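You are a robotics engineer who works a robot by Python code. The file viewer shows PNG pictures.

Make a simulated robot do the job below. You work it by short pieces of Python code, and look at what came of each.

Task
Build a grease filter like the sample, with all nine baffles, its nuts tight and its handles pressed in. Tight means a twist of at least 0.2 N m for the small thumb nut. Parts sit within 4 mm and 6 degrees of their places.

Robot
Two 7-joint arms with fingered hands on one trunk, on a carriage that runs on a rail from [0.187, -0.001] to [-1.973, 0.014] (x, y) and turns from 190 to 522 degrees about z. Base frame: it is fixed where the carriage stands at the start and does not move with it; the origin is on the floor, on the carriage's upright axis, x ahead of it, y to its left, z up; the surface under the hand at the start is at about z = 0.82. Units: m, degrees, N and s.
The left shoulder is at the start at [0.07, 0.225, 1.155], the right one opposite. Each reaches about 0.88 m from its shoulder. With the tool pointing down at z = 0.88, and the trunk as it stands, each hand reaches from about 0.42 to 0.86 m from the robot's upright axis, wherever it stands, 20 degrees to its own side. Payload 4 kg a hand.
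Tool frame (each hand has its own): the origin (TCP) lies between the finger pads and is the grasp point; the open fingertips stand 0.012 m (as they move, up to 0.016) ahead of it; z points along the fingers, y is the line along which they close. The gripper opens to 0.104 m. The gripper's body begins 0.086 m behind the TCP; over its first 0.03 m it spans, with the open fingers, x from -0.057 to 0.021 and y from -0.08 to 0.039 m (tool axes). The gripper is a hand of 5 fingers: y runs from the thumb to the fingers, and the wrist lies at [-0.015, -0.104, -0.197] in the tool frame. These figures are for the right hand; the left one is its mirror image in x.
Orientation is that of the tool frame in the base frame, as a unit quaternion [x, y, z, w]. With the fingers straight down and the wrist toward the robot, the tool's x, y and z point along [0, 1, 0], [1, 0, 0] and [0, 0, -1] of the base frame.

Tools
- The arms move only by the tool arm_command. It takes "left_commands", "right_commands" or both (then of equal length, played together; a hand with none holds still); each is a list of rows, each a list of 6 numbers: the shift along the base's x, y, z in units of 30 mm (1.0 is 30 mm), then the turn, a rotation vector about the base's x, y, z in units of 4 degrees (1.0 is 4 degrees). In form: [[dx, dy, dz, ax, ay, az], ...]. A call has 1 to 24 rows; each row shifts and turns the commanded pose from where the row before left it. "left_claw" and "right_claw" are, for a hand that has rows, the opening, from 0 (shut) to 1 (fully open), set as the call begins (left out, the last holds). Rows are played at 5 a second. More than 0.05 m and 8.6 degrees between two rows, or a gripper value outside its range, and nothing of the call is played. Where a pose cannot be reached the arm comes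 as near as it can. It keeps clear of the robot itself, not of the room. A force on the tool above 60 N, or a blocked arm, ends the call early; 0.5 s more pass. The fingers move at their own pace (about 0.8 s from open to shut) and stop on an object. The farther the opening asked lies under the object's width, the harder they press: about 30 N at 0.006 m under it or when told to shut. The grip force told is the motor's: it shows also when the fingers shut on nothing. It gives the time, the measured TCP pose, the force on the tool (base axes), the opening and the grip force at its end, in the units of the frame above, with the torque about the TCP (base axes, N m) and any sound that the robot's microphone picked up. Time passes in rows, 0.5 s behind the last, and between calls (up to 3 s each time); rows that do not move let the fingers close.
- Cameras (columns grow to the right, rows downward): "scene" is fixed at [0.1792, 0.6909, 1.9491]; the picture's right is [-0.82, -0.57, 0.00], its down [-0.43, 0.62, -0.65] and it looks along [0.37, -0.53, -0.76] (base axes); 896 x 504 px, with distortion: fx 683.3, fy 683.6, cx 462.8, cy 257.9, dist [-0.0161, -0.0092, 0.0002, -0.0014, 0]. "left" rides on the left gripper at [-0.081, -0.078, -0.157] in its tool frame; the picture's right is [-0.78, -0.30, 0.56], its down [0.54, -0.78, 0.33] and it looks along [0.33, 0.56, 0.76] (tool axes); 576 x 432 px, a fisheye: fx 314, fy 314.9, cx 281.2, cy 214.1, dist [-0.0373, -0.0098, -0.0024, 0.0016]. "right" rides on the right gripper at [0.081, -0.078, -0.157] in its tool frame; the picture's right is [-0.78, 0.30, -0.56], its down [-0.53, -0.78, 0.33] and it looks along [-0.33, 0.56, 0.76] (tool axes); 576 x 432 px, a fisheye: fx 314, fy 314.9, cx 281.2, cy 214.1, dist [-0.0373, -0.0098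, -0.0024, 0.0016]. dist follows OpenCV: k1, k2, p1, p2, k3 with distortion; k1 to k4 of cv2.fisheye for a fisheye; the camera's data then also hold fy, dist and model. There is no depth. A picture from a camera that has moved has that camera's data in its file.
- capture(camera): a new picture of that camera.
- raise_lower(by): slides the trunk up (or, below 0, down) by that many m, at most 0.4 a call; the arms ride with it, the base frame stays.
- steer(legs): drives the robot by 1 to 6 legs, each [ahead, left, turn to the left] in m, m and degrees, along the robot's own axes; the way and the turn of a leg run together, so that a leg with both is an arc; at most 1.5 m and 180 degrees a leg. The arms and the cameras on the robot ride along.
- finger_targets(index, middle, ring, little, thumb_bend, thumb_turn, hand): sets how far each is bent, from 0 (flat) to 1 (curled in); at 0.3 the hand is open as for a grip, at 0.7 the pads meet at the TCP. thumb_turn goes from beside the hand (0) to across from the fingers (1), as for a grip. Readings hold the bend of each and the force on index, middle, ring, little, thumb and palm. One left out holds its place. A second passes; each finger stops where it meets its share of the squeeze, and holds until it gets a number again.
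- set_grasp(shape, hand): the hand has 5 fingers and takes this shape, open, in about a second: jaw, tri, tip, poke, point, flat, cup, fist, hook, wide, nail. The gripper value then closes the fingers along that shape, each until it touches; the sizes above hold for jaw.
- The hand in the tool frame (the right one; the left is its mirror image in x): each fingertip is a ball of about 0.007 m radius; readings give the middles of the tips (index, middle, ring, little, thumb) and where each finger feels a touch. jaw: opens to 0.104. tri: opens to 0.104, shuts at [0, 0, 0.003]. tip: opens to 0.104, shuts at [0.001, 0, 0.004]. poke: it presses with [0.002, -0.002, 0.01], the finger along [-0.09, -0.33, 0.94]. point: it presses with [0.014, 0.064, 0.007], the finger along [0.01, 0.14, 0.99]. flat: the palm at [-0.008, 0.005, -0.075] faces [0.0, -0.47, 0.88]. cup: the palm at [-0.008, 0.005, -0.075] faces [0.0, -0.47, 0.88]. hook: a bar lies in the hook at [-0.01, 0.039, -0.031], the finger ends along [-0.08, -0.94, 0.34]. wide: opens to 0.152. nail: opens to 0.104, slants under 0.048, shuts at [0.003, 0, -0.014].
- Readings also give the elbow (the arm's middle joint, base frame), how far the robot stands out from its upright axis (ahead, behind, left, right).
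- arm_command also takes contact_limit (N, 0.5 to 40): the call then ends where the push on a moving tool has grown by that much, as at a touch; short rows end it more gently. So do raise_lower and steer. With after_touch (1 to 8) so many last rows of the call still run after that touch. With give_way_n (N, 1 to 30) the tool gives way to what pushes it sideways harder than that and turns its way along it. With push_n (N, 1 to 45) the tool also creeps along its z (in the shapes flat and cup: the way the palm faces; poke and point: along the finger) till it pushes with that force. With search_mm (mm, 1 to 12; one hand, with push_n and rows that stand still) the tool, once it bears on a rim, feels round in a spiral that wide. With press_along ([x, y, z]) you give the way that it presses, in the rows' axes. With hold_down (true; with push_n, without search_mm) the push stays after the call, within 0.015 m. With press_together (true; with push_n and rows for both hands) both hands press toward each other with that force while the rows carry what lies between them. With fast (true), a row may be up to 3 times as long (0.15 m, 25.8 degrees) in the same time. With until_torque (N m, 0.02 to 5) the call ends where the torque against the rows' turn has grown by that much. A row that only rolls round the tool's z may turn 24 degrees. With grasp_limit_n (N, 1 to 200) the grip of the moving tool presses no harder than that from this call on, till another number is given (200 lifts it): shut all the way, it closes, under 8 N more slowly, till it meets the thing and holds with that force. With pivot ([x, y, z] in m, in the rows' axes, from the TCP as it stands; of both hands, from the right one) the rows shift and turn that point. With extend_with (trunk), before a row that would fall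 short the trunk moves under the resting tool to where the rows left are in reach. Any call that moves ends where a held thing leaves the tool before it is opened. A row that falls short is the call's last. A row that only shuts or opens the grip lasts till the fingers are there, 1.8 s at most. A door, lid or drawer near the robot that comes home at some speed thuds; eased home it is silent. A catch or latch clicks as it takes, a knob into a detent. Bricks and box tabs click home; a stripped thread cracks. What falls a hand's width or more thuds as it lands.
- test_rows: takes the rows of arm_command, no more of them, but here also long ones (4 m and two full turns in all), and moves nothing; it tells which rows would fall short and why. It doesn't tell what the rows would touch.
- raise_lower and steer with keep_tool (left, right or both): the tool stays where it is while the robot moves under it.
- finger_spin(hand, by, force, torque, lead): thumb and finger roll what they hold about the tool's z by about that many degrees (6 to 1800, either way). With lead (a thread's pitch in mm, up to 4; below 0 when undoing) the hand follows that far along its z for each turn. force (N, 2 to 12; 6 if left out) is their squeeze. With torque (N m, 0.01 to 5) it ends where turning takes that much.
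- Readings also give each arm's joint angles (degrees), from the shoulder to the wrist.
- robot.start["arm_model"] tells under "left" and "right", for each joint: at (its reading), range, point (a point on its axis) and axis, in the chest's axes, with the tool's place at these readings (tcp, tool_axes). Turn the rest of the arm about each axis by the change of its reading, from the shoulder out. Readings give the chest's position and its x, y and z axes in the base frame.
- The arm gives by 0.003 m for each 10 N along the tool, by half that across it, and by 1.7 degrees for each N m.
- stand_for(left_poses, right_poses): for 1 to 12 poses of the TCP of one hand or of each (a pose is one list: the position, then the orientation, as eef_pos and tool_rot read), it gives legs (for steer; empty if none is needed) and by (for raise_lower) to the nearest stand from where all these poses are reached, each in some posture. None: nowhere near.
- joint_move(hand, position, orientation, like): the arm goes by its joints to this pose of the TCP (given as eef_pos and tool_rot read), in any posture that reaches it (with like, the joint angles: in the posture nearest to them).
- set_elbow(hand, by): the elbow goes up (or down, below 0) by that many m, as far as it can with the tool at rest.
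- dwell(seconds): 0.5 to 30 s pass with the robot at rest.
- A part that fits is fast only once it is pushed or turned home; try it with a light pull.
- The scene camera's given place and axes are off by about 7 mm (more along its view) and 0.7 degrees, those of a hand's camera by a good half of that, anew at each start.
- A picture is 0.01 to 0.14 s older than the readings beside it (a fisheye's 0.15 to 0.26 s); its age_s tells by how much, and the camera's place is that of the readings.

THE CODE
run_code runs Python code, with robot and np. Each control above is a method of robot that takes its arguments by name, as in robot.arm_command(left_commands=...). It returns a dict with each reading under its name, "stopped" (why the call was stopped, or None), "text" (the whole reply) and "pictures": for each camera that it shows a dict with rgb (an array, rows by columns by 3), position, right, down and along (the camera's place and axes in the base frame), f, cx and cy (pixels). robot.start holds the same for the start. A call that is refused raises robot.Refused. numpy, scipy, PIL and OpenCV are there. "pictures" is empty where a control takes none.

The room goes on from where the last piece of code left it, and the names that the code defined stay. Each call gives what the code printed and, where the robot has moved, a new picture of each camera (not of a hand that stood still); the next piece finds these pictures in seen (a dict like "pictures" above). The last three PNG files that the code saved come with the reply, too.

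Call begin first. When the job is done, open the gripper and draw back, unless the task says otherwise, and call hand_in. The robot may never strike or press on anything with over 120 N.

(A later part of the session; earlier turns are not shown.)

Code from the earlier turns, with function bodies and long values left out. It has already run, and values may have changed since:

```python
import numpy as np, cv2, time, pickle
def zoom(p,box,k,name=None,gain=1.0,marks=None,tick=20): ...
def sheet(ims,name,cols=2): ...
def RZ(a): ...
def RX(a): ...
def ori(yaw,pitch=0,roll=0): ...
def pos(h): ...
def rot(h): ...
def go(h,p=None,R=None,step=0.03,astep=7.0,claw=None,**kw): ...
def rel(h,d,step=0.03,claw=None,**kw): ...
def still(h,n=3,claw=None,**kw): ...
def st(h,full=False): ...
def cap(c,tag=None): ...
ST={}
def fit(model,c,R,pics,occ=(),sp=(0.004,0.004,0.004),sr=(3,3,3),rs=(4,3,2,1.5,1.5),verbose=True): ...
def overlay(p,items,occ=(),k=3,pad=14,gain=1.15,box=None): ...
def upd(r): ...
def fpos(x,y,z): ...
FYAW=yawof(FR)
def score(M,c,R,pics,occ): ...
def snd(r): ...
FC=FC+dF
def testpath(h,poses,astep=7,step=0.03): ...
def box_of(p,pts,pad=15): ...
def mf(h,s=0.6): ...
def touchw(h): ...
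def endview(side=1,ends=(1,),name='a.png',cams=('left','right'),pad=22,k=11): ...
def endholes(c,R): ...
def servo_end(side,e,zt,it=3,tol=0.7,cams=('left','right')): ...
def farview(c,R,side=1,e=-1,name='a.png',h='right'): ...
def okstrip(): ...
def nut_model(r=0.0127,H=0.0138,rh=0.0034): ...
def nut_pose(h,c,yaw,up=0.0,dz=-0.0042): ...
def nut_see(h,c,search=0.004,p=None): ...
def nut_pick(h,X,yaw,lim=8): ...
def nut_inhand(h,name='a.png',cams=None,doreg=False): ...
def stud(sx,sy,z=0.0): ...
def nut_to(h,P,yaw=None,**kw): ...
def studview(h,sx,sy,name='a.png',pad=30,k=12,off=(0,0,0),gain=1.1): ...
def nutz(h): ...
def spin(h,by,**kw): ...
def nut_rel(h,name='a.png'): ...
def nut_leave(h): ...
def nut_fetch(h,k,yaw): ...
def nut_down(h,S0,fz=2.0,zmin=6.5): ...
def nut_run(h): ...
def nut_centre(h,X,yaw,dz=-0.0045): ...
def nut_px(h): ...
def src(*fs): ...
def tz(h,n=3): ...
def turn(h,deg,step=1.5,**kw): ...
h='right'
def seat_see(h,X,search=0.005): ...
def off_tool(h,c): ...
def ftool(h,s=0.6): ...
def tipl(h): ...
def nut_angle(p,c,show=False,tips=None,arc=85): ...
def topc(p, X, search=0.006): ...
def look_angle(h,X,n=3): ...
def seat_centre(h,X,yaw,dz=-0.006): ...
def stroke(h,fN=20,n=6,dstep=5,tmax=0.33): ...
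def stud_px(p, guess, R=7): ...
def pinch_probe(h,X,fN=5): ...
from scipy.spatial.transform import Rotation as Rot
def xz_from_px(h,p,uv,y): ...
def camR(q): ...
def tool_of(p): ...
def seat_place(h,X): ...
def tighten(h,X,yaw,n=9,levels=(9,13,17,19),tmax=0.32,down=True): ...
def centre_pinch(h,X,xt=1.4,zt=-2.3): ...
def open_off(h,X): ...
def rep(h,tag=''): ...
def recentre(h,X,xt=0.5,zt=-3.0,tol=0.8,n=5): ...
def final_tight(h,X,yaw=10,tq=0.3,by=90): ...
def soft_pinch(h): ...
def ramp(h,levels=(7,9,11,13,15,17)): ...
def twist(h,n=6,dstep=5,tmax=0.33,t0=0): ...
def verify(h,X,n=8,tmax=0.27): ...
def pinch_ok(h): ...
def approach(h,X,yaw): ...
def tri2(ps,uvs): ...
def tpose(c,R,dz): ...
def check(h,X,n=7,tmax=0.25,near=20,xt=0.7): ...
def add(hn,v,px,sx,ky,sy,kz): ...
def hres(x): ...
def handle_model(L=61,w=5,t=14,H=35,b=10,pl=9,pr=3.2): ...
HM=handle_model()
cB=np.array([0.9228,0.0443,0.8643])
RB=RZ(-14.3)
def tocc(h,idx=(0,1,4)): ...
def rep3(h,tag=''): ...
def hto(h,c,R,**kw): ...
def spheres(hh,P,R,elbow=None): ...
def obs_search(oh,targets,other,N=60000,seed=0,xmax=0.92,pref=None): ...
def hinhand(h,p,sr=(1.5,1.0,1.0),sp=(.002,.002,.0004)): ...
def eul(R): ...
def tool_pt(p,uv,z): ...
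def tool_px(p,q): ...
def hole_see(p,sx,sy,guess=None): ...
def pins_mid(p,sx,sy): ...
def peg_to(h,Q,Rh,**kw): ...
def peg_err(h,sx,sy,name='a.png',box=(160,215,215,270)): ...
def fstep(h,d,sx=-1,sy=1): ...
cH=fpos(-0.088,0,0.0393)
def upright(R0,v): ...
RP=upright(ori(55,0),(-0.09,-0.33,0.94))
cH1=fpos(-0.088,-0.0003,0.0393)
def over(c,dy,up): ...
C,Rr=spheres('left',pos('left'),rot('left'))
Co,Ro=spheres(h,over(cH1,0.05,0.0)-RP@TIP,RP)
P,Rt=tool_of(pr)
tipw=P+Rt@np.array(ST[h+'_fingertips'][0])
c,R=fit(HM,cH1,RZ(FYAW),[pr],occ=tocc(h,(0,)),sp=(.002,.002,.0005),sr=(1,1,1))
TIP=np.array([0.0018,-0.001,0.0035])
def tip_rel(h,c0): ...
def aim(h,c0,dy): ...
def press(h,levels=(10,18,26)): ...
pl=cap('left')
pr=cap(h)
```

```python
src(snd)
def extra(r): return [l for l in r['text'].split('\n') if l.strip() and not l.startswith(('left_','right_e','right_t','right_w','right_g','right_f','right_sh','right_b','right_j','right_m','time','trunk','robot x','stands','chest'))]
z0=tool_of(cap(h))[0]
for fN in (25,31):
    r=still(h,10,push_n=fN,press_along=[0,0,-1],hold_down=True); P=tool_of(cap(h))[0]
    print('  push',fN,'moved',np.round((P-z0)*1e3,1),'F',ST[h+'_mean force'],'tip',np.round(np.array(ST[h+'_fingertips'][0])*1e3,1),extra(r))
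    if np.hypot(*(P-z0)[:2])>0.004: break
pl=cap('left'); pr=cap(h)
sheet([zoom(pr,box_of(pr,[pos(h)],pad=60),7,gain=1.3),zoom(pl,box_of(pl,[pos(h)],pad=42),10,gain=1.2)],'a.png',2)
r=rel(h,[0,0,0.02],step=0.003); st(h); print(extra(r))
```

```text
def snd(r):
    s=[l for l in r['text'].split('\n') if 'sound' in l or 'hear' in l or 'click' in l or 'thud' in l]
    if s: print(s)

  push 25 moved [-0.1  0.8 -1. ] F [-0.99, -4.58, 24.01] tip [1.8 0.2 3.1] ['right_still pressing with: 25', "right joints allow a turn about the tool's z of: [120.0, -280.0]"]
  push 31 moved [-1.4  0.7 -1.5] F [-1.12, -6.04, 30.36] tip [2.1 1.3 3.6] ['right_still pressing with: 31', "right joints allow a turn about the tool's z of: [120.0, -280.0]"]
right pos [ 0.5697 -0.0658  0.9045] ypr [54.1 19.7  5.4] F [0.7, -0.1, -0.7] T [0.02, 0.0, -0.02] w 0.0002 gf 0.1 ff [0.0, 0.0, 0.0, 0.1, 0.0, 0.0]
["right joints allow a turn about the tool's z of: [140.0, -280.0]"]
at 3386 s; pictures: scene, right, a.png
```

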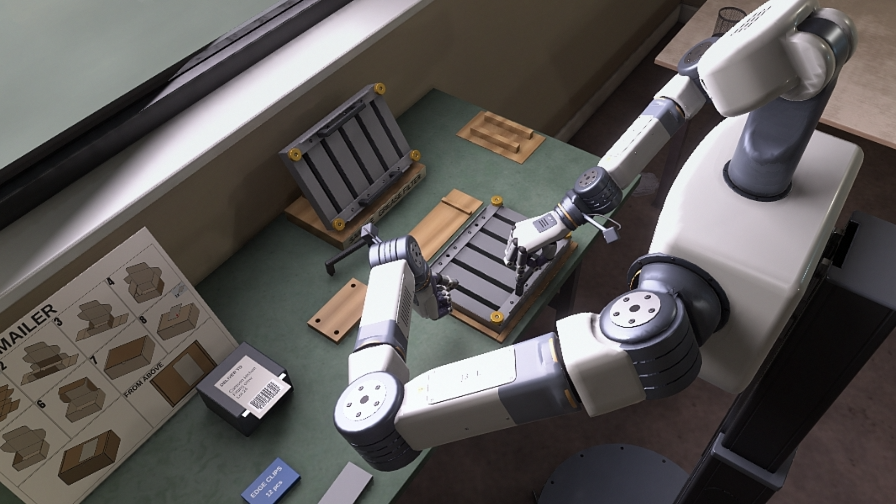

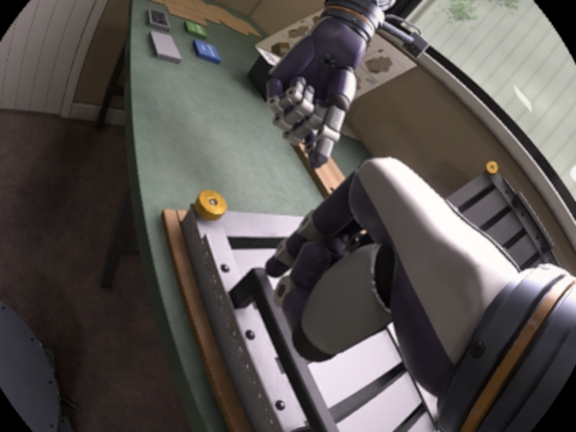

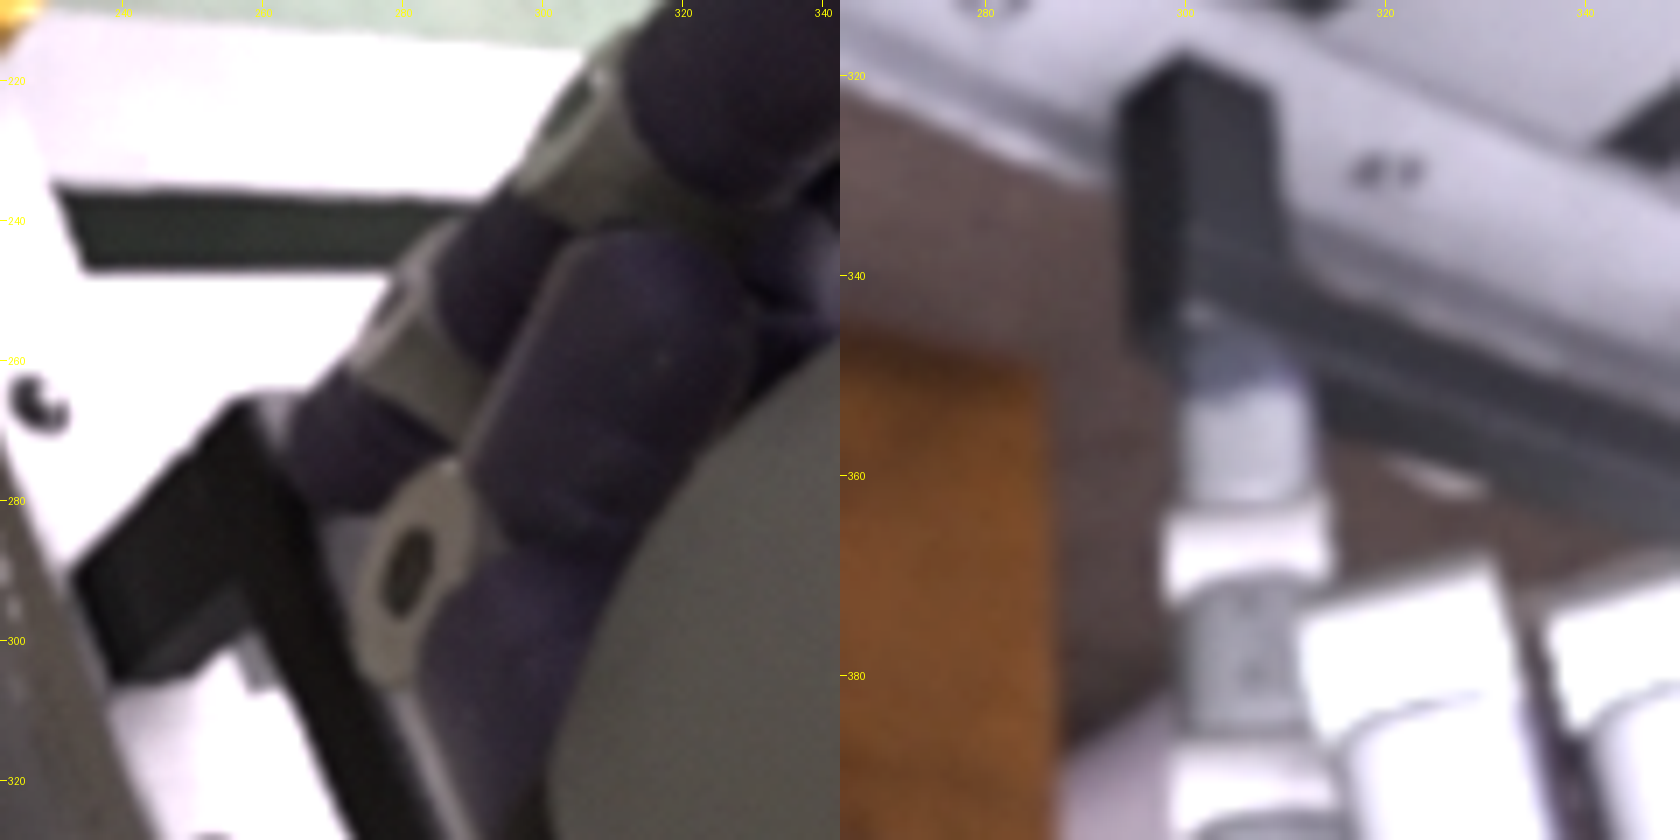

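```python
def press(h,levels=(10,20,31)):
    r=rel(h,[0,0,-0.012],step=0.001,contact_limit=2.5); z0=tool_of(cap(h))[0]; print('  touch',np.round(z0*1e3,1),np.round(mf(h,0.5),1))
    for fN in levels:
        r=still(h,10,push_n=fN,press_along=[0,0,-1],hold_down=True); P=tool_of(cap(h))[0]
        print('  push',fN,'moved',np.round((P-z0)*1e3,1),'F',ST[h+'_mean force'],'tip',np.round(np.array(ST[h+'_fingertips'][0])*1e3,1),extra(r)[:-1],r['stopped'])
        if r['stopped'] or np.hypot(*(P-z0)[:2])>0.005: break
    pl=cap('left' if h=='right' else 'right'); pr=cap(h)
    r=rel(h,[0,0,0.028],step=0.004); print(extra(r)[:-1]); st(h)
    return pr,pl
plA=pl
rel(h,[0,0,0.008],step=0.004)
r=go(h,over(cH1,-0.054,0.012)-RP@TIP+[0.001,0,0],RP,step=0.015); r=go(h,over(cH1,-0.054,0.005)-RP@TIP+[0.001,0,0],RP,step=0.004,contact_limit=2); still(h,2)
aim(h,cH1,-0.053); pl0=cap('left')
pr,pl=press(h); still(h,2); pl2=cap('left')
bx=box_of(pl0,[cH1+[0,0.06,-0.035],cH1+[0,-0.06,-0.035],cH1+[0,-0.06,0],cH1+[0,0.06,0]],pad=10)
sheet([zoom(q,bx,9,gain=1.2) for q in (pl0,pl,pl2)]+[zoom(pr,box_of(pr,[pos(h)],pad=70),4,gain=1.3)],'a.png',2)
```

```text
tip - handle [  2.5 -53.9  12.7]
  tip - handle [  0.9 -52.7  11.7]
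  tip - handle [  0.3 -53.1  11.4]
  STOP: stopped in row 8 (right hand): the force on the tool changed by as much as was asked; the commanded pose now lies on the row's line, as far along as the tool got
  touch [ 566.7 -169.8  899.6] [-0.4 -0.3  0.8]
  push 10 moved [ 0.8  0.6 -0.6] F [-0.78, -2.25, 9.56] tip [2. 0. 3.] ['right_still pressing with: 10'] None
  push 20 moved [ 1.1  1.  -0.8] F [-0.87, -3.92, 18.79] tip [2. 0. 3.] ['right_still pressing with: 20'] None
  push 31 moved [ 2.1  1.3 -2.3] F [-0.85, -5.52, 30.03] tip [ 2.2 -1.   3. ] ['right_still pressing with: 31'] None
[]
right pos [ 0.5665 -0.1689  0.9135] ypr [54.1 19.1  5.4] F [0.5, 0.1, -0.2] T [0.01, -0.01, 0.01] w 0.0002 gf 0.1 ff [0.1, 0.0, 0.0, 0.0, 0.1, 0.1]
at 3404 s; pictures: scene, right, a.png
```

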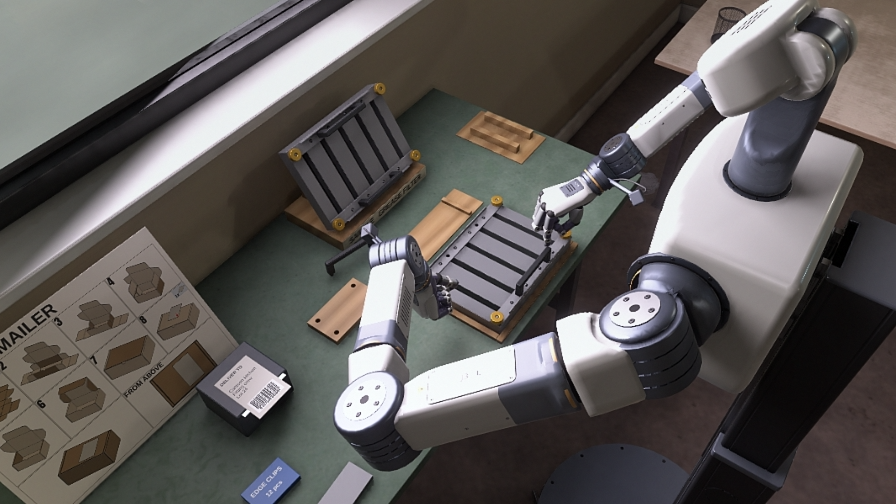

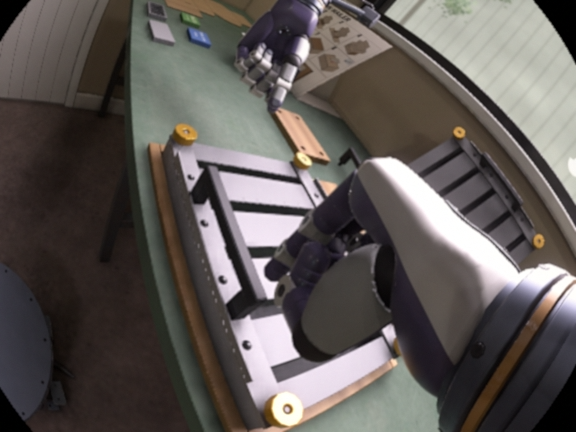

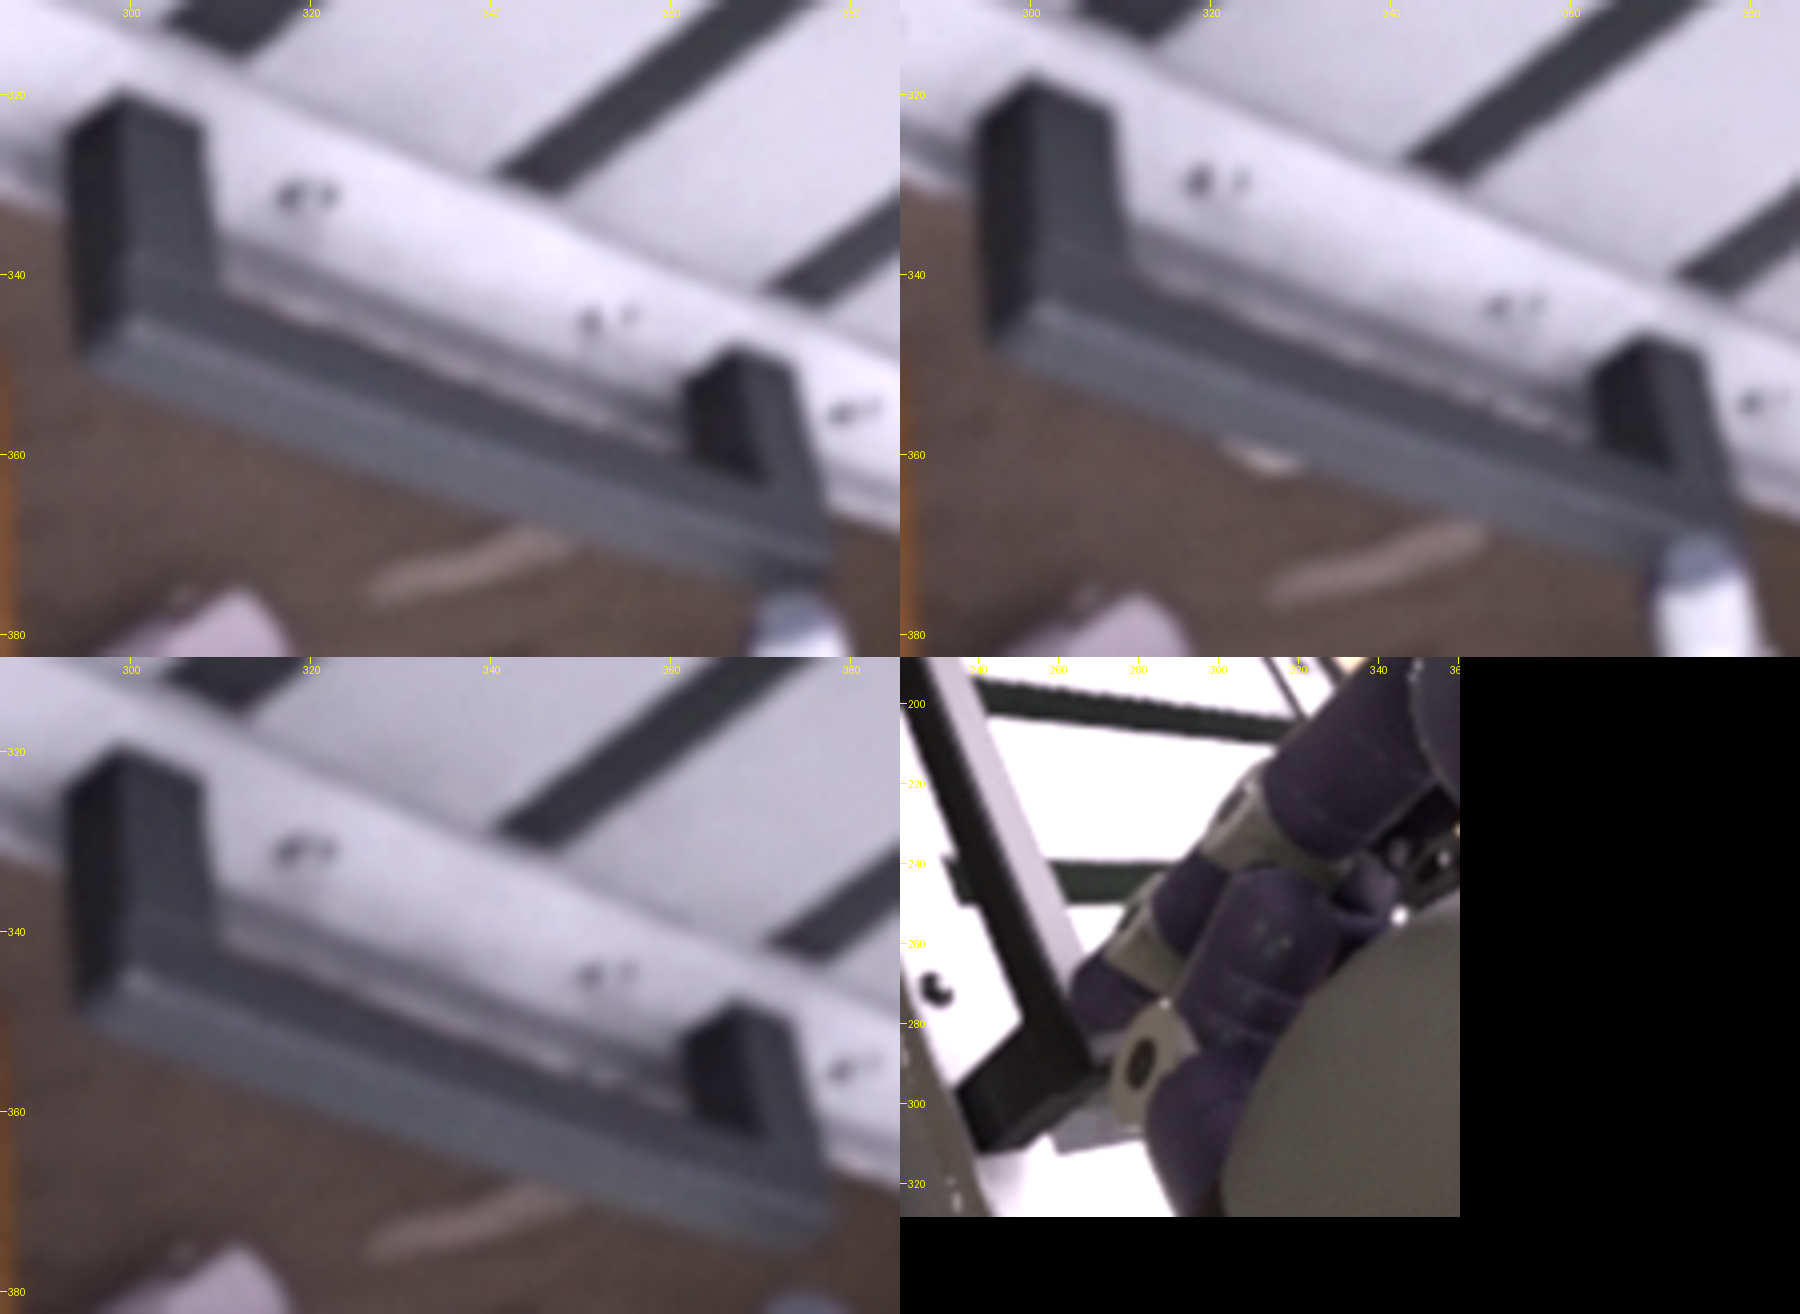

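```python
rel(h,[0,0,0.03],step=0.01)
go(h,cH1+[0,0,0.05],ori(-0.4,0),step=0.015,astep=6)
upd(robot.set_grasp(shape='tri',hand=h)); still(h,8,claw=0.028/0.104,grasp_limit_n=8)
def grip_bar(h,c0,Rh,dy=0.0,fN=10):
    R0=RZ(np.degrees(np.arctan2(Rh[1,1],Rh[0,1])))
    r=go(h,c0+R0@[0,dy,0.016],Rh,step=0.008,contact_limit=2); still(h,2)
    p=cap(h); c,R=fit(HM,c0,R0,[p],occ=tocc(h),sp=(.003,.003,.0004),sr=(0.7,0.7,1.5)); 
    r=go(h,c+R0@[0,dy,-0.0018],Rh,step=0.003,contact_limit=2); print(r['stopped']); still(h,2)
    for i in range(2):
        p=cap(h); P,Rt=tool_of(p); c,R=fit(HM,c,R0,[p],occ=tocc(h),sp=(.003,.003,.0004),sr=(0.7,0.7,1.5),verbose=False); e=Rt.T@(c+R0@[0,dy,0]-P); print('handle in tool',np.round(e*1e3,1))
        if abs(e[1])<0.0009: break
        rel(h,Rt@np.array([0,e[1]*0.7,0]),step=0.001); still(h,2)
    for w in (0.018,0.0145,0.011,0.007):
        still(h,4,claw=w/0.104,grasp_limit_n=7)
    still(h,4,claw=0,grasp_limit_n=fN); rep3(h); return c,R
c,R=grip_bar(h,cH1,ori(-0.4,0))
plb=cap('left')
for i in range(5):
    r=rel(h,[0,0,0.001],step=0.0005); rep3(h,i)
    if ST[h+'_mean force'][2]<-3: break
pla=cap('left'); sheet([zoom(q,bx,9,gain=1.2) for q in (plb,pla)],'a.png',2)
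```

```text
fit c [ 0.5679 -0.1164  0.8896] ypr [-0.43  0.04  0.32] n 154 inl 0.48 sd [0.4  0.21 0.4 ] [0.47 0.65 0.61]
None
handle in tool [ 1.2 -0.2 -0.2]
 w 0.0104 tips [ 7.5 10.9  3.4] [-8.4 10.7  3. ] [ -0.5 -11.8   1.1] ff 3.6 3.3 8.3 F [-1.9 -0.1  0.1] T [-0.01, 0.0, -0.01]
0 w 0.0102 tips [ 7.5 10.9  3.4] [-8.4 10.7  3. ] [ -0.2 -11.3   1.6] ff 3.7 3.5 7.9 F [-1.   0.  -0.1] T [0.0, 0.03, 0.01]
1 w 0.0102 tips [ 7.5 10.9  3.4] [-8.4 10.7  3. ] [ -0.2 -11.3   1.6] ff 3.7 3.2 7.9 F [-1.  -0.4  0.2] T [0.01, 0.02, 0.0]
2 w 0.0103 tips [ 8.  11.   4.2] [-8.4 10.7  3. ] [ -0.4 -11.    2.5] ff 3.3 3.0 7.3 F [-0.6  0.6 -3.3] T [-0.01, -0.02, 0.0]
at 3426 s; pictures: scene, right, a.png
```

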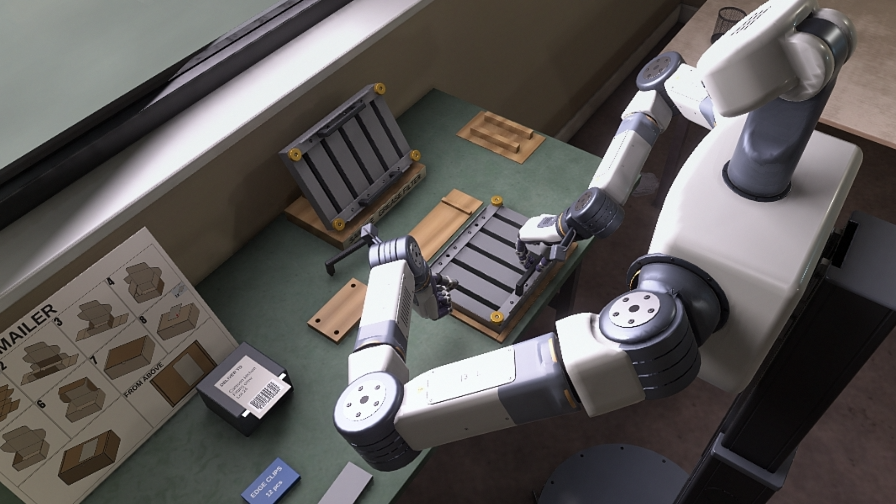

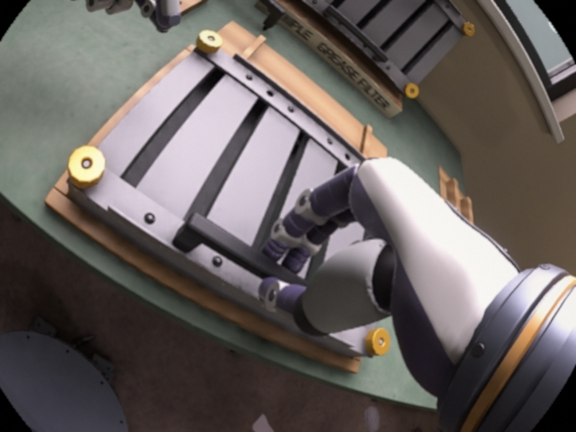

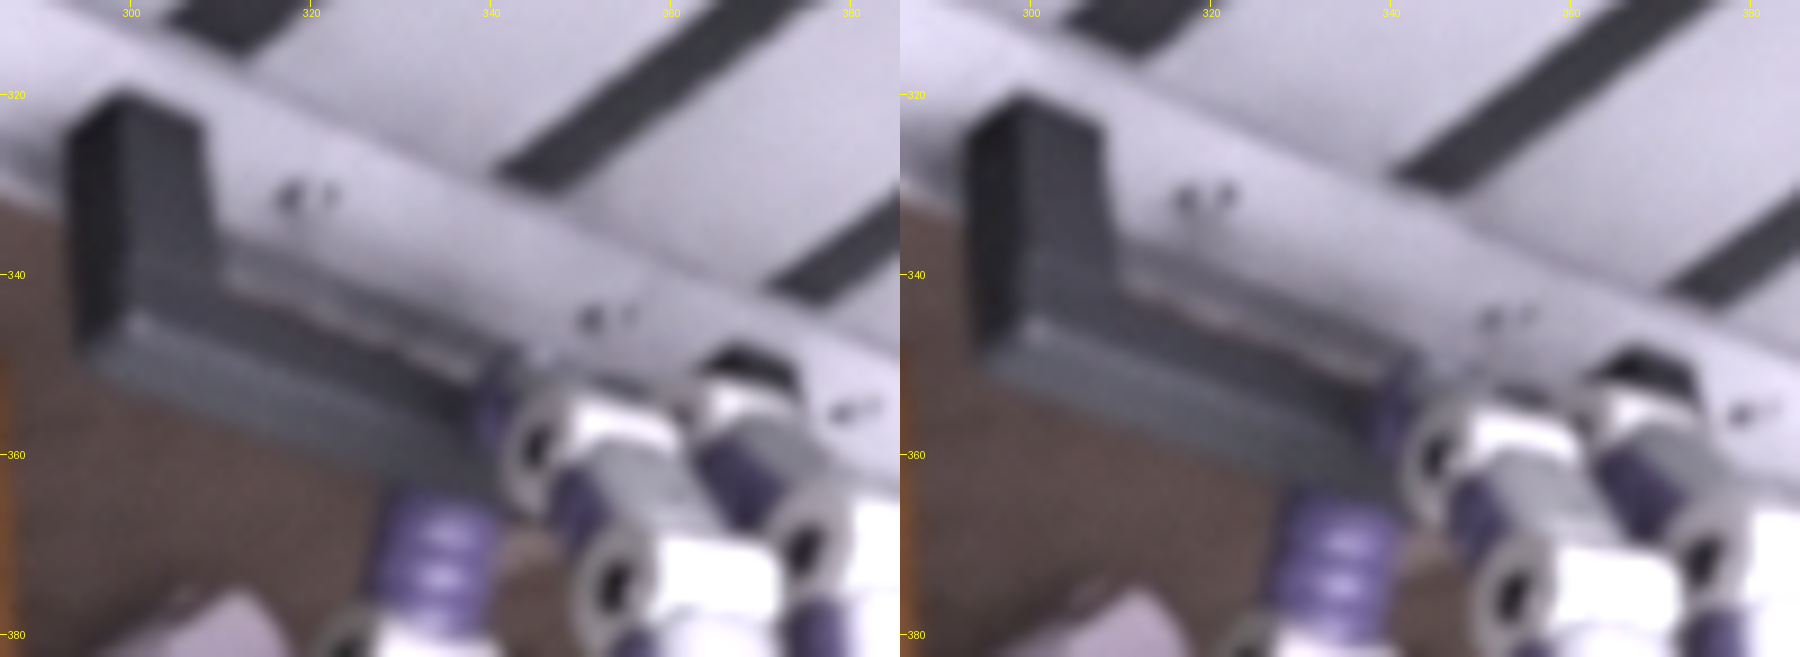

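```python
rel(h,[0,0,-0.002],step=0.0007); still(h,5,claw=0.028/0.104,grasp_limit_n=8); rep3(h)
r=rel(h,[0,0,0.02],step=0.003,contact_limit=2); r=rel(h,[0,0,0.06],step=0.012)
go(h,np.array([0.62,-0.38,1.02]),ori(10,0),step=0.025)
go('left',np.array([0.68,0.12,1.0]),ori(75,-62),step=0.02)
upd(robot.raise_lower(by=-0.09,keep_tool='both'))
L='left'
RHB=ori(-14.3,0); GB=cB+RB@[0,0.028,0]
print(testpath(L,[(np.array([0.72,0.12,1.0]),ori(30,-30)),(np.array([0.80,0.12,0.98]),RHB),(GB+[-0.01,0,0.05],RHB),(GB+[0,0,-0.002],RHB),(GB+[-0.03,0.0,0.06],RHB),(fpos(0.088,0.028,0.08),ori(0,0)),(fpos(0.088,0.028,0.036),ori(0,0))])[:400]); st(L,True)
```

```text
w 0.0281 tips [ 9.1 20.9  4.1] [-8.2 21.9  3.4] [ -0.2 -22.6   2.9] ff 0.1 0.1 0.1 F [ 0.2 -0.2 -0. ] T [0.02, -0.04, 0.03]
every row is in reach
left fingertips at the last pose, as now bent (base frame): [[0.746, -0.091, 0.882], [0.738, -0.08, 0.939], [0.736, -0.063, 0.946], [0.735, -0.052, 0.951], [0.738, -0.088, 0.883]]
left pos [0.6815 0.1199 1.    ] ypr [ 75.1 -61.9   0.2] F [1.1, 0.3, -0.3] T [-0.02, 0.01, 0.0] w 0.0001 gf 2.4 ff [0.1, 0.1, 0.0, 0.0, 0.0, 0.0]
   j [74.3, 50.3, -73.9, 101.3, 101.6, -81.7, 123.9] elbow [0.4774, 0.4743, 1.1559] chest [0.1811, -0.0019, 1.2132] 
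   tips [[-0.0018, 0.0043, 0.0029], [0.0078, -0.0037, -0.0528], [0.0253, -0.0067, -0.0608], [0.0361, -0.0073, -0.0648], [0.001, -0.0036, 0.0024]] [0.7, 0.96, 0.98, 0.99, 0.7, 1.0]
at 3439 s; pictures: scene, right, left
```

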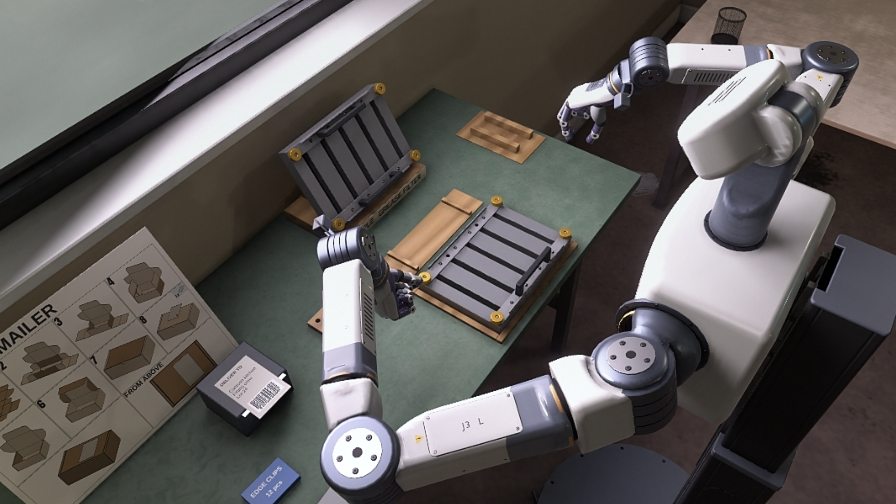

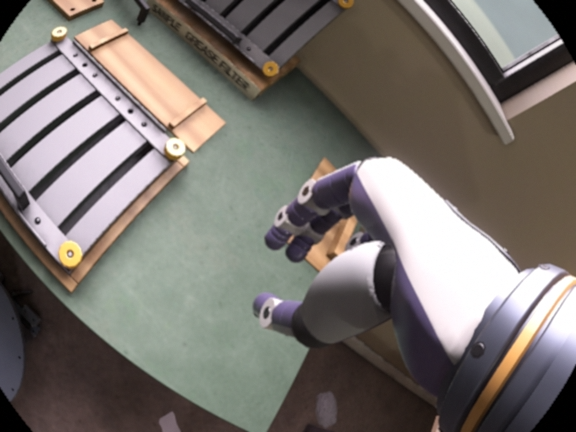

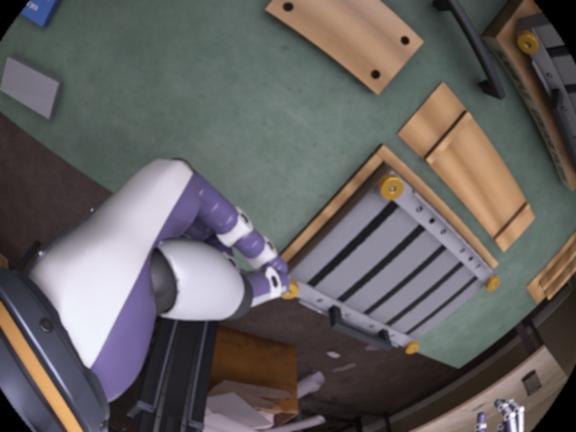

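```python
go(L,np.array([0.72,0.12,1.0]),ori(30,-30),step=0.02,astep=6); go(L,np.array([0.80,0.12,0.98]),RHB,step=0.02,astep=6)
upd(robot.set_grasp(shape='tri',hand=L)); still(L,8,claw=0.026/0.104,grasp_limit_n=7)
r=go(L,GB+[-0.02,0.005,0.06],RHB,step=0.015,contact_limit=3); print(r['stopped'])
r=go(L,GB+[0,0,0.022],RHB,step=0.006,contact_limit=2); print(r['stopped']); still(L,2); st(L,True)
p=cap(L); c,R=fit(HM,cB,RB,[p],occ=tocc(L),sp=(.003,.003,.0004),sr=(0.5,0.5,1.5))
sheet([overlay(p,[(HM,c,R)],occ=tocc(L),k=6,pad=35,gain=1.6)],'a.png',1)
```

```text
None
None
left pos [0.9291 0.0733 0.8869] ypr [-14.4   0.   -0.3] F [-0.2, 0.4, 0.1] T [-0.03, -0.01, -0.02] w 0.0265 gf 0.0 ff [0.0, 0.0, 0.0, 0.1, 0.0, 0.0]
   j [76.8, 15.7, -88.2, 54.1, 61.5, -48.2, 33.3] elbow [0.5761, 0.2988, 1.1355] chest [0.1813, -0.0009, 1.2118] 
   tips [[-0.009, 0.0202, 0.0045], [0.0081, 0.0202, 0.0036], [0.0247, -0.0072, -0.0563], [0.0361, -0.0074, -0.0621], [0.0005, -0.0211, 0.0032]] [0.6, 0.6, 0.95, 0.96, 0.6, 1.0]
  fit c [0.9226 0.0438 0.8643] ypr [-14.31  -0.04   0.18] n 169 inl 0.46 sd [0.27 0.23 0.4 ] [0.44 0.48 0.4 ]
at 3457 s; pictures: scene, left, a.png
```

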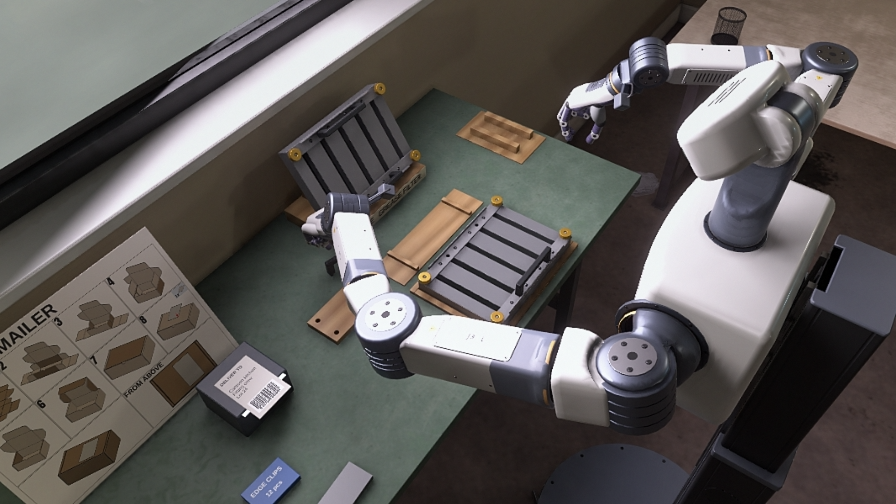

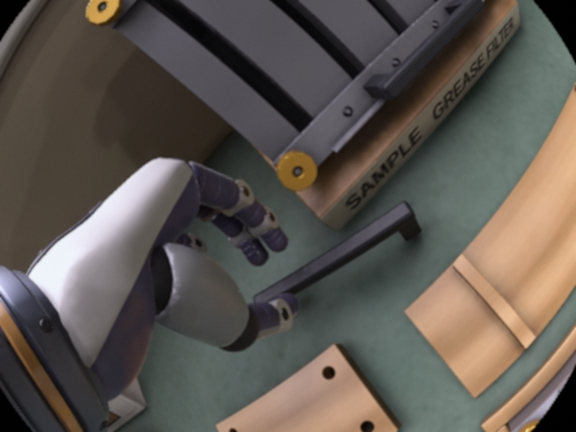

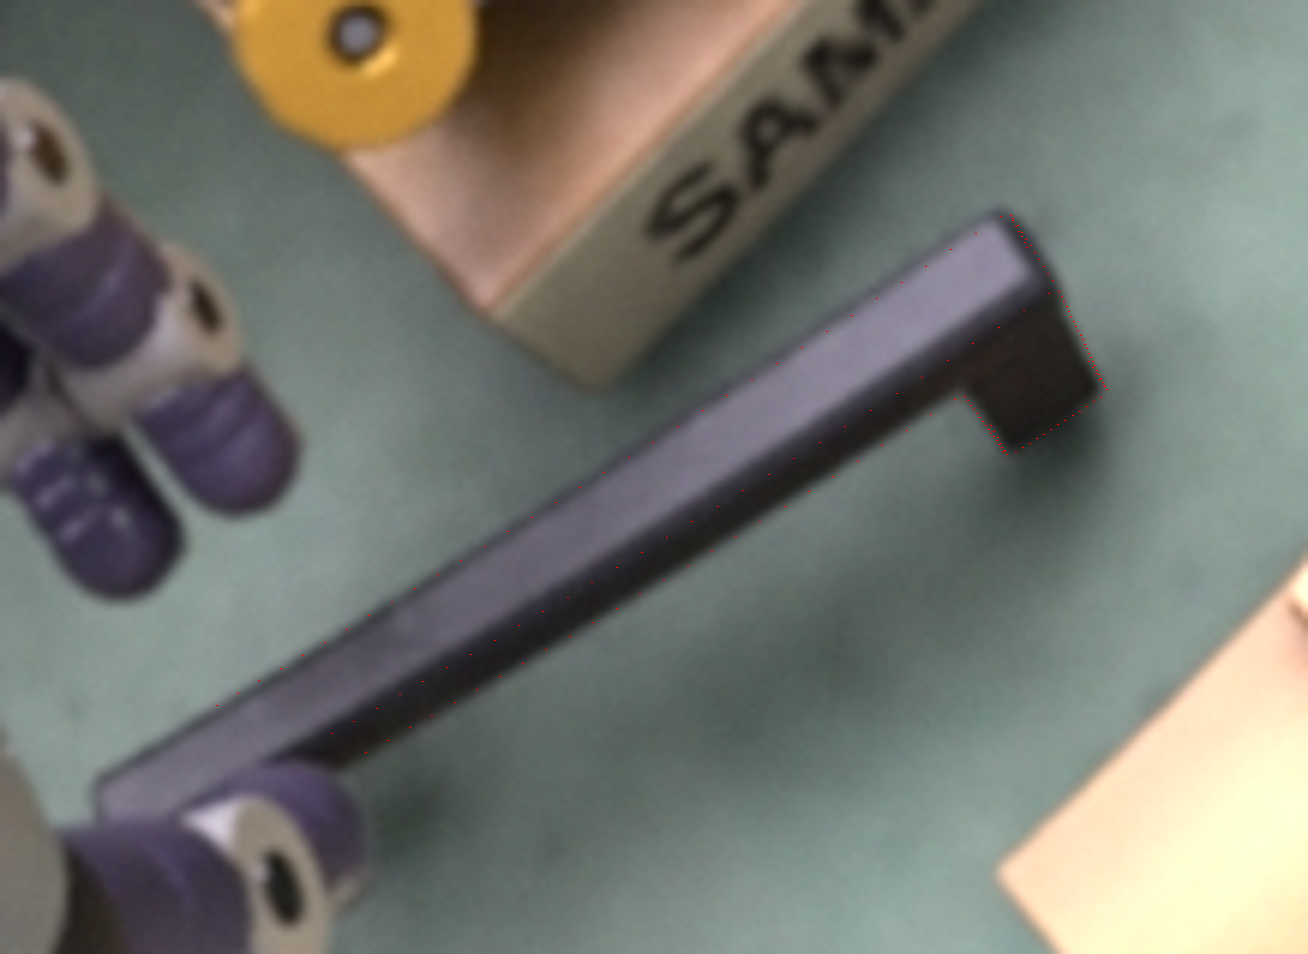

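```python
cB=np.array([0.9227,0.044,0.8643])
c,R=grip_bar(L,cB,RHB,dy=0.022,fN=11)
p=cap(L); P,Rt=tool_of(p); c,R=fit(HM,c,RB,[p],occ=tocc(L),sp=(.002,.002,.0004),sr=(2,2,2)); HREL=(Rt.T@(c-P),Rt.T@R); print(np.round(HREL[0]*1e3,1))
sheet([overlay(p,[(HM,c,R)],occ=tocc(L),k=6,pad=35,gain=1.6)],'a.png',1)
```

```text
fit c [0.9232 0.0442 0.8643] ypr [-14.4    0.02   0.56] n 176 inl 0.45 sd [0.3  0.23 0.4 ] [0.52 0.66 0.46]
None
handle in tool [-1.3 -1.2 -2.9]
handle in tool [-1.9 -0.7 -3.5]
  STOP: stopped in row 4 (left hand): the held thing left the tool; the commanded pose is now the measured one
 w 0.0098 tips [-7.9 11.8  4.1] [ 8.6 10.5  3.1] [ -0.4 -10.1   2.2] ff 4.7 5.4 10.0 F [ 0.2  0.2 -0.2] T [0.01, -0.04, -0.01]
  fit c [0.9223 0.0438 0.8643] ypr [-15.24   0.19   1.  ] n 165 inl 0.28 sd [0.75 0.33 0.4 ] [0.78 1.89 1.01]
[-24.2  -1.2  -3.6]
at 3468 s; pictures: scene, left, a.png
```

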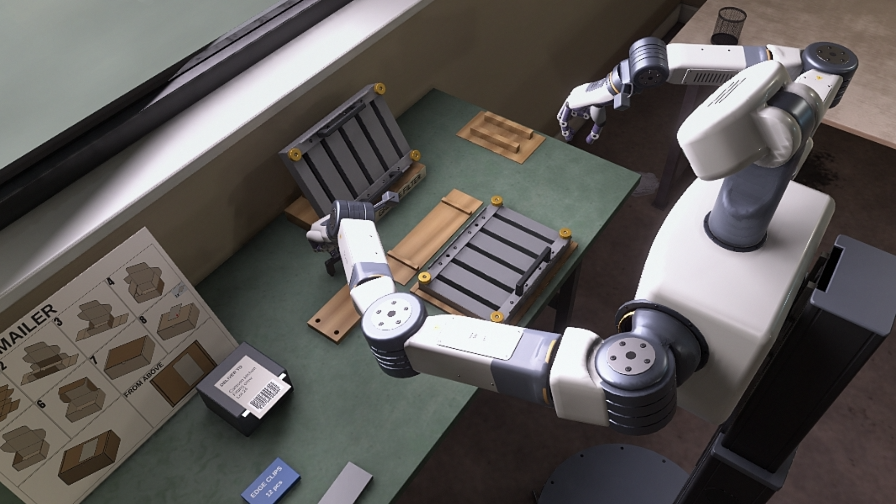

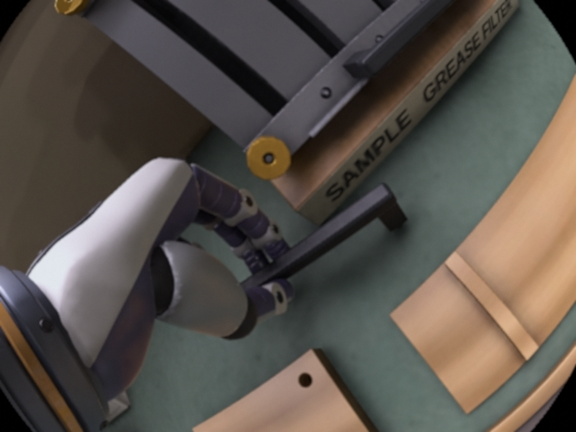

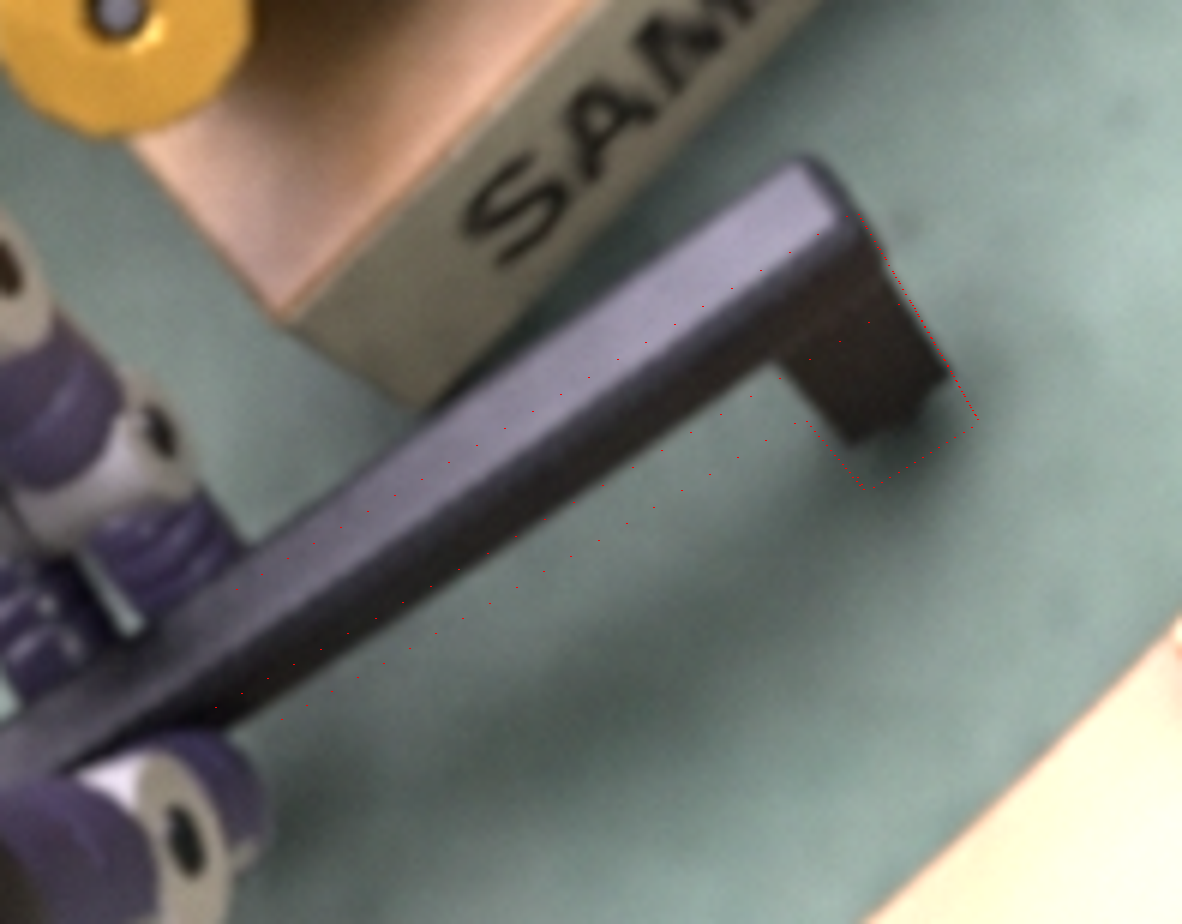

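```python
r=rel(L,[-0.002,0.001,0.012],step=0.002,contact_limit=3); print(r['stopped']); rep3(L)
r=rel(L,[-0.04,0.005,0.05],step=0.008); print(r['stopped'])
r=go(L,fpos(0.088,0.024,0.085),ori(0,0),step=0.02,astep=4); print(r['stopped']); still(L,2); rep3(L)
tg=np.array([fpos(0.088,0.054,0.005),fpos(0.088,-0.054,0.005),fpos(0.088,0.061,0.05),fpos(0.088,-0.061,0.05)])
oth=spheres(L,pos(L)-[0,0,0.04],rot(L),np.array(ST['left_elbow']))
oth=(np.r_[oth[0],[cH1+[0,y,-0.005] for y in (-0.05,0,0.05)]],np.r_[oth[1],[0.015]*3])
OB=obs_search('right',tg,oth,N=300000,pref=lambda a,e:a<-110 or a>170)
```

```text
None
 w 0.0095 tips [-7.9 11.8  4.1] [ 8.6 10.5  3.1] [ -0.4 -10.1   2.2] ff 4.6 5.6 10.1 F [-0.   0.3 -0.4] T [0.0, 0.01, 0.0]
None
None
 w 0.0097 tips [-7.9 11.8  4.1] [ 7.6 10.6  3.1] [  0.1 -11.5   2.2] ff 4.3 6.0 10.3 F [ 0.2 -0.2  0. ] T [0.02, -0.01, 0.02]
48 candidates
0 d 0.206 az -137 el 34 clear 0.029 marg 44 [ 0.838 -0.191  0.944] z [ 0.73  0.11 -0.68] x [-0.54  0.7  -0.47] [ 53.  56. -74. 100. -19. -12.  60.]
1 d 0.212 az -131 el 35 clear 0.035 marg 52 [ 0.837 -0.184  0.914] z [ 0.56  0.33 -0.76] x [-0.63  0.76 -0.14] [ 51.  54. -72.  92.   5.   1.  53.]
2 d 0.213 az -125 el 23 clear 0.044 marg 61 [ 0.829 -0.149  0.947] z [ 0.65  0.55 -0.53] x [-0.76  0.55 -0.35] [ 52.  51. -74.  83.  17.  29.  28.]
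3 d 0.216 az -150 el 30 clear 0.032 marg 36 [ 0.8   -0.205  0.928] z [ 0.7   0.14 -0.7 ] x [-0.43  0.86 -0.26] [ 47.  60. -74. 108. -36. -24.  89.]
4 d 0.221 az -130 el 30 clear 0.029 marg 52 [ 0.823 -0.153  0.983] z [ 0.74  0.47 -0.48] x [-0.67  0.58 -0.47] [ 40.  51. -54.  92.  -4.  20.  37.]
5 d 0.233 az -126 el 29 clear 0.056 marg 54 [ 0.83  -0.18   0.946] z [ 0.64  0.42 -0.64] x [-0.72  0.62 -0.31] [ 55.  56. -77.  90.  18.  17.  32.]
6 d 0.239 az -110 el 33 clear 0.059 marg 42 [ 0.866 -0.186  0.95 ] z [ 0.68  0.23 -0.7 ] x [-0.72  0.38 -0.58] [  82.   52. -105.   85.   11.   15.   33.]
7 d 0.241 az -123 el 33 clear 0.045 marg 56 [ 0.824 -0.152  0.963] z [ 0.51  0.63 -0.59] x [-0.83  0.54 -0.14] [ 66.  53. -91.  83.  28.  33.  37.]
8 d 0.245 az -135 el 30 clear 0.050 marg 38 [ 0.805 -0.267  0.921] z [ 0.62  0.04 -0.78] x [-0.39  0.88 -0.26] [ 52.  66. -78. 106. -19. -22.  79.]
9 d 0.250 az -159 el 39 clear 0.029 marg 22 [ 0.745 -0.248  0.924] z [ 0.52  0.02 -0.85] x [-0.09  1.   -0.03] [ 54.  67. -82. 122. -10. -51.  89.]
10 d 0.250 az -174 el 41 clear 0.025 marg 18 [ 0.705 -0.224  0.913] z [ 0.76  0.15 -0.63] x [0.38 0.69 0.61] [ 12.  45. -49. 126. -38. -78. 121.]
11 d 0.253 az -127 el 39 clear 0.027 marg 40 [ 0.814 -0.18   0.929] z [ 0.42  0.38 -0.83] x [-0.78  0.61 -0.12] [  80.   56. -107.   91.   17.   12.   54.]
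at 3477 s; pictures: scene, left
```

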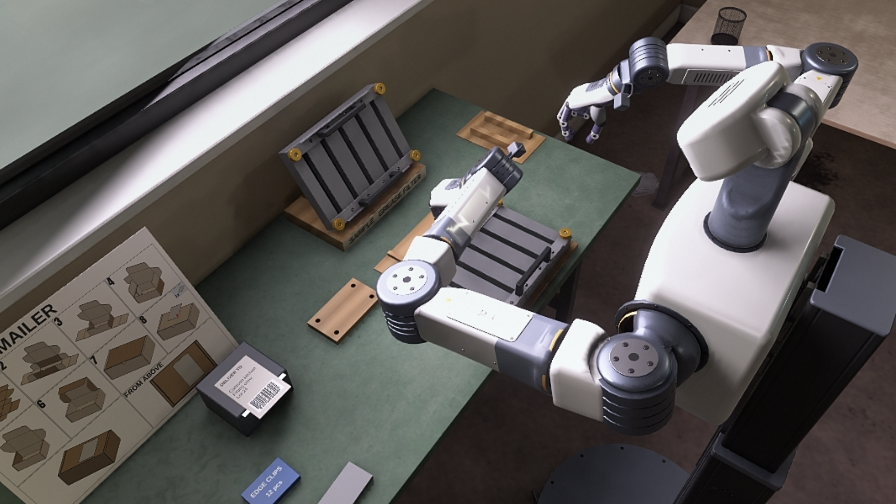

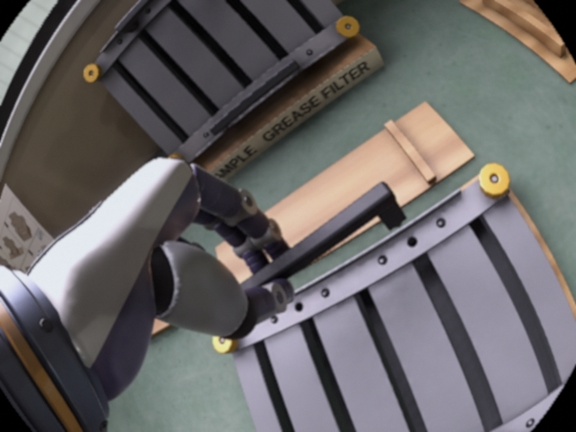

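```python
d_,PO,RO,*_=OB[8]; PO=PO+[0,-0.008,0]
print(testpath('right',[(PO+[-0.03,-0.09,0.05],RO),(PO,RO)])[:200])
go('right',PO+[-0.03,-0.09,0.05],RO,step=0.02,astep=5); r=go('right',PO,RO,step=0.01,contact_limit=3); print(r['stopped']); still('right',2)
pl=cap(L); pr=cap('right'); P,Rt=tool_of(pl)
best=[]
for yaw in (-8,-4,0,4):
    for sl in (-6,-3,0,3):
        R0=RZ(yaw)@RX(sl); g=P+Rt@np.array([0,0,-0.0025]); c0=g-R0@np.array([0,0.024,0])
        c,R=fit(HM,c0,R0,[pl,pr],occ=tocc(L),sp=(.003,.003,.003),sr=(4,4,4),rs=(6,4,3,2,1.5),verbose=False); best.append((score(HM,c,R,[pl,pr],tocc(L)),c,R))
best.sort(key=lambda t:-t[0])
for s_,c,R in best[:4]: print(round(s_,2),np.round(Rt.T@(c-P)*1e3,1),eul(R))
s_,c,R=best[0]
sheet([overlay(q,[(HM,c,R)],occ=tocc(L),k=6,pad=22,gain=1.4) for q in (pl,pr)],'a.png',1)
```

```text
every row is in reach
right fingertips at the last pose, as now bent (base frame): [[0.817, -0.259, 0.927], [0.823, -0.274, 0.933], [0.774, -0.304, 0.966], [0.772, -0.315, 0.973], [0.79, -0.286, 0.906
None
0.56 [-24.4   1.4  -5.4] [3.33 4.42 1.73]
0.56 [-24.4   1.4  -5.4] [3.29 4.26 1.66]
0.55 [-24.4   1.4  -5.4] [3.34 4.42 1.74]
0.49 [-24.1   1.5  -5. ] [3.06 4.7  0.91]
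at 3484 s; pictures: scene, right
```

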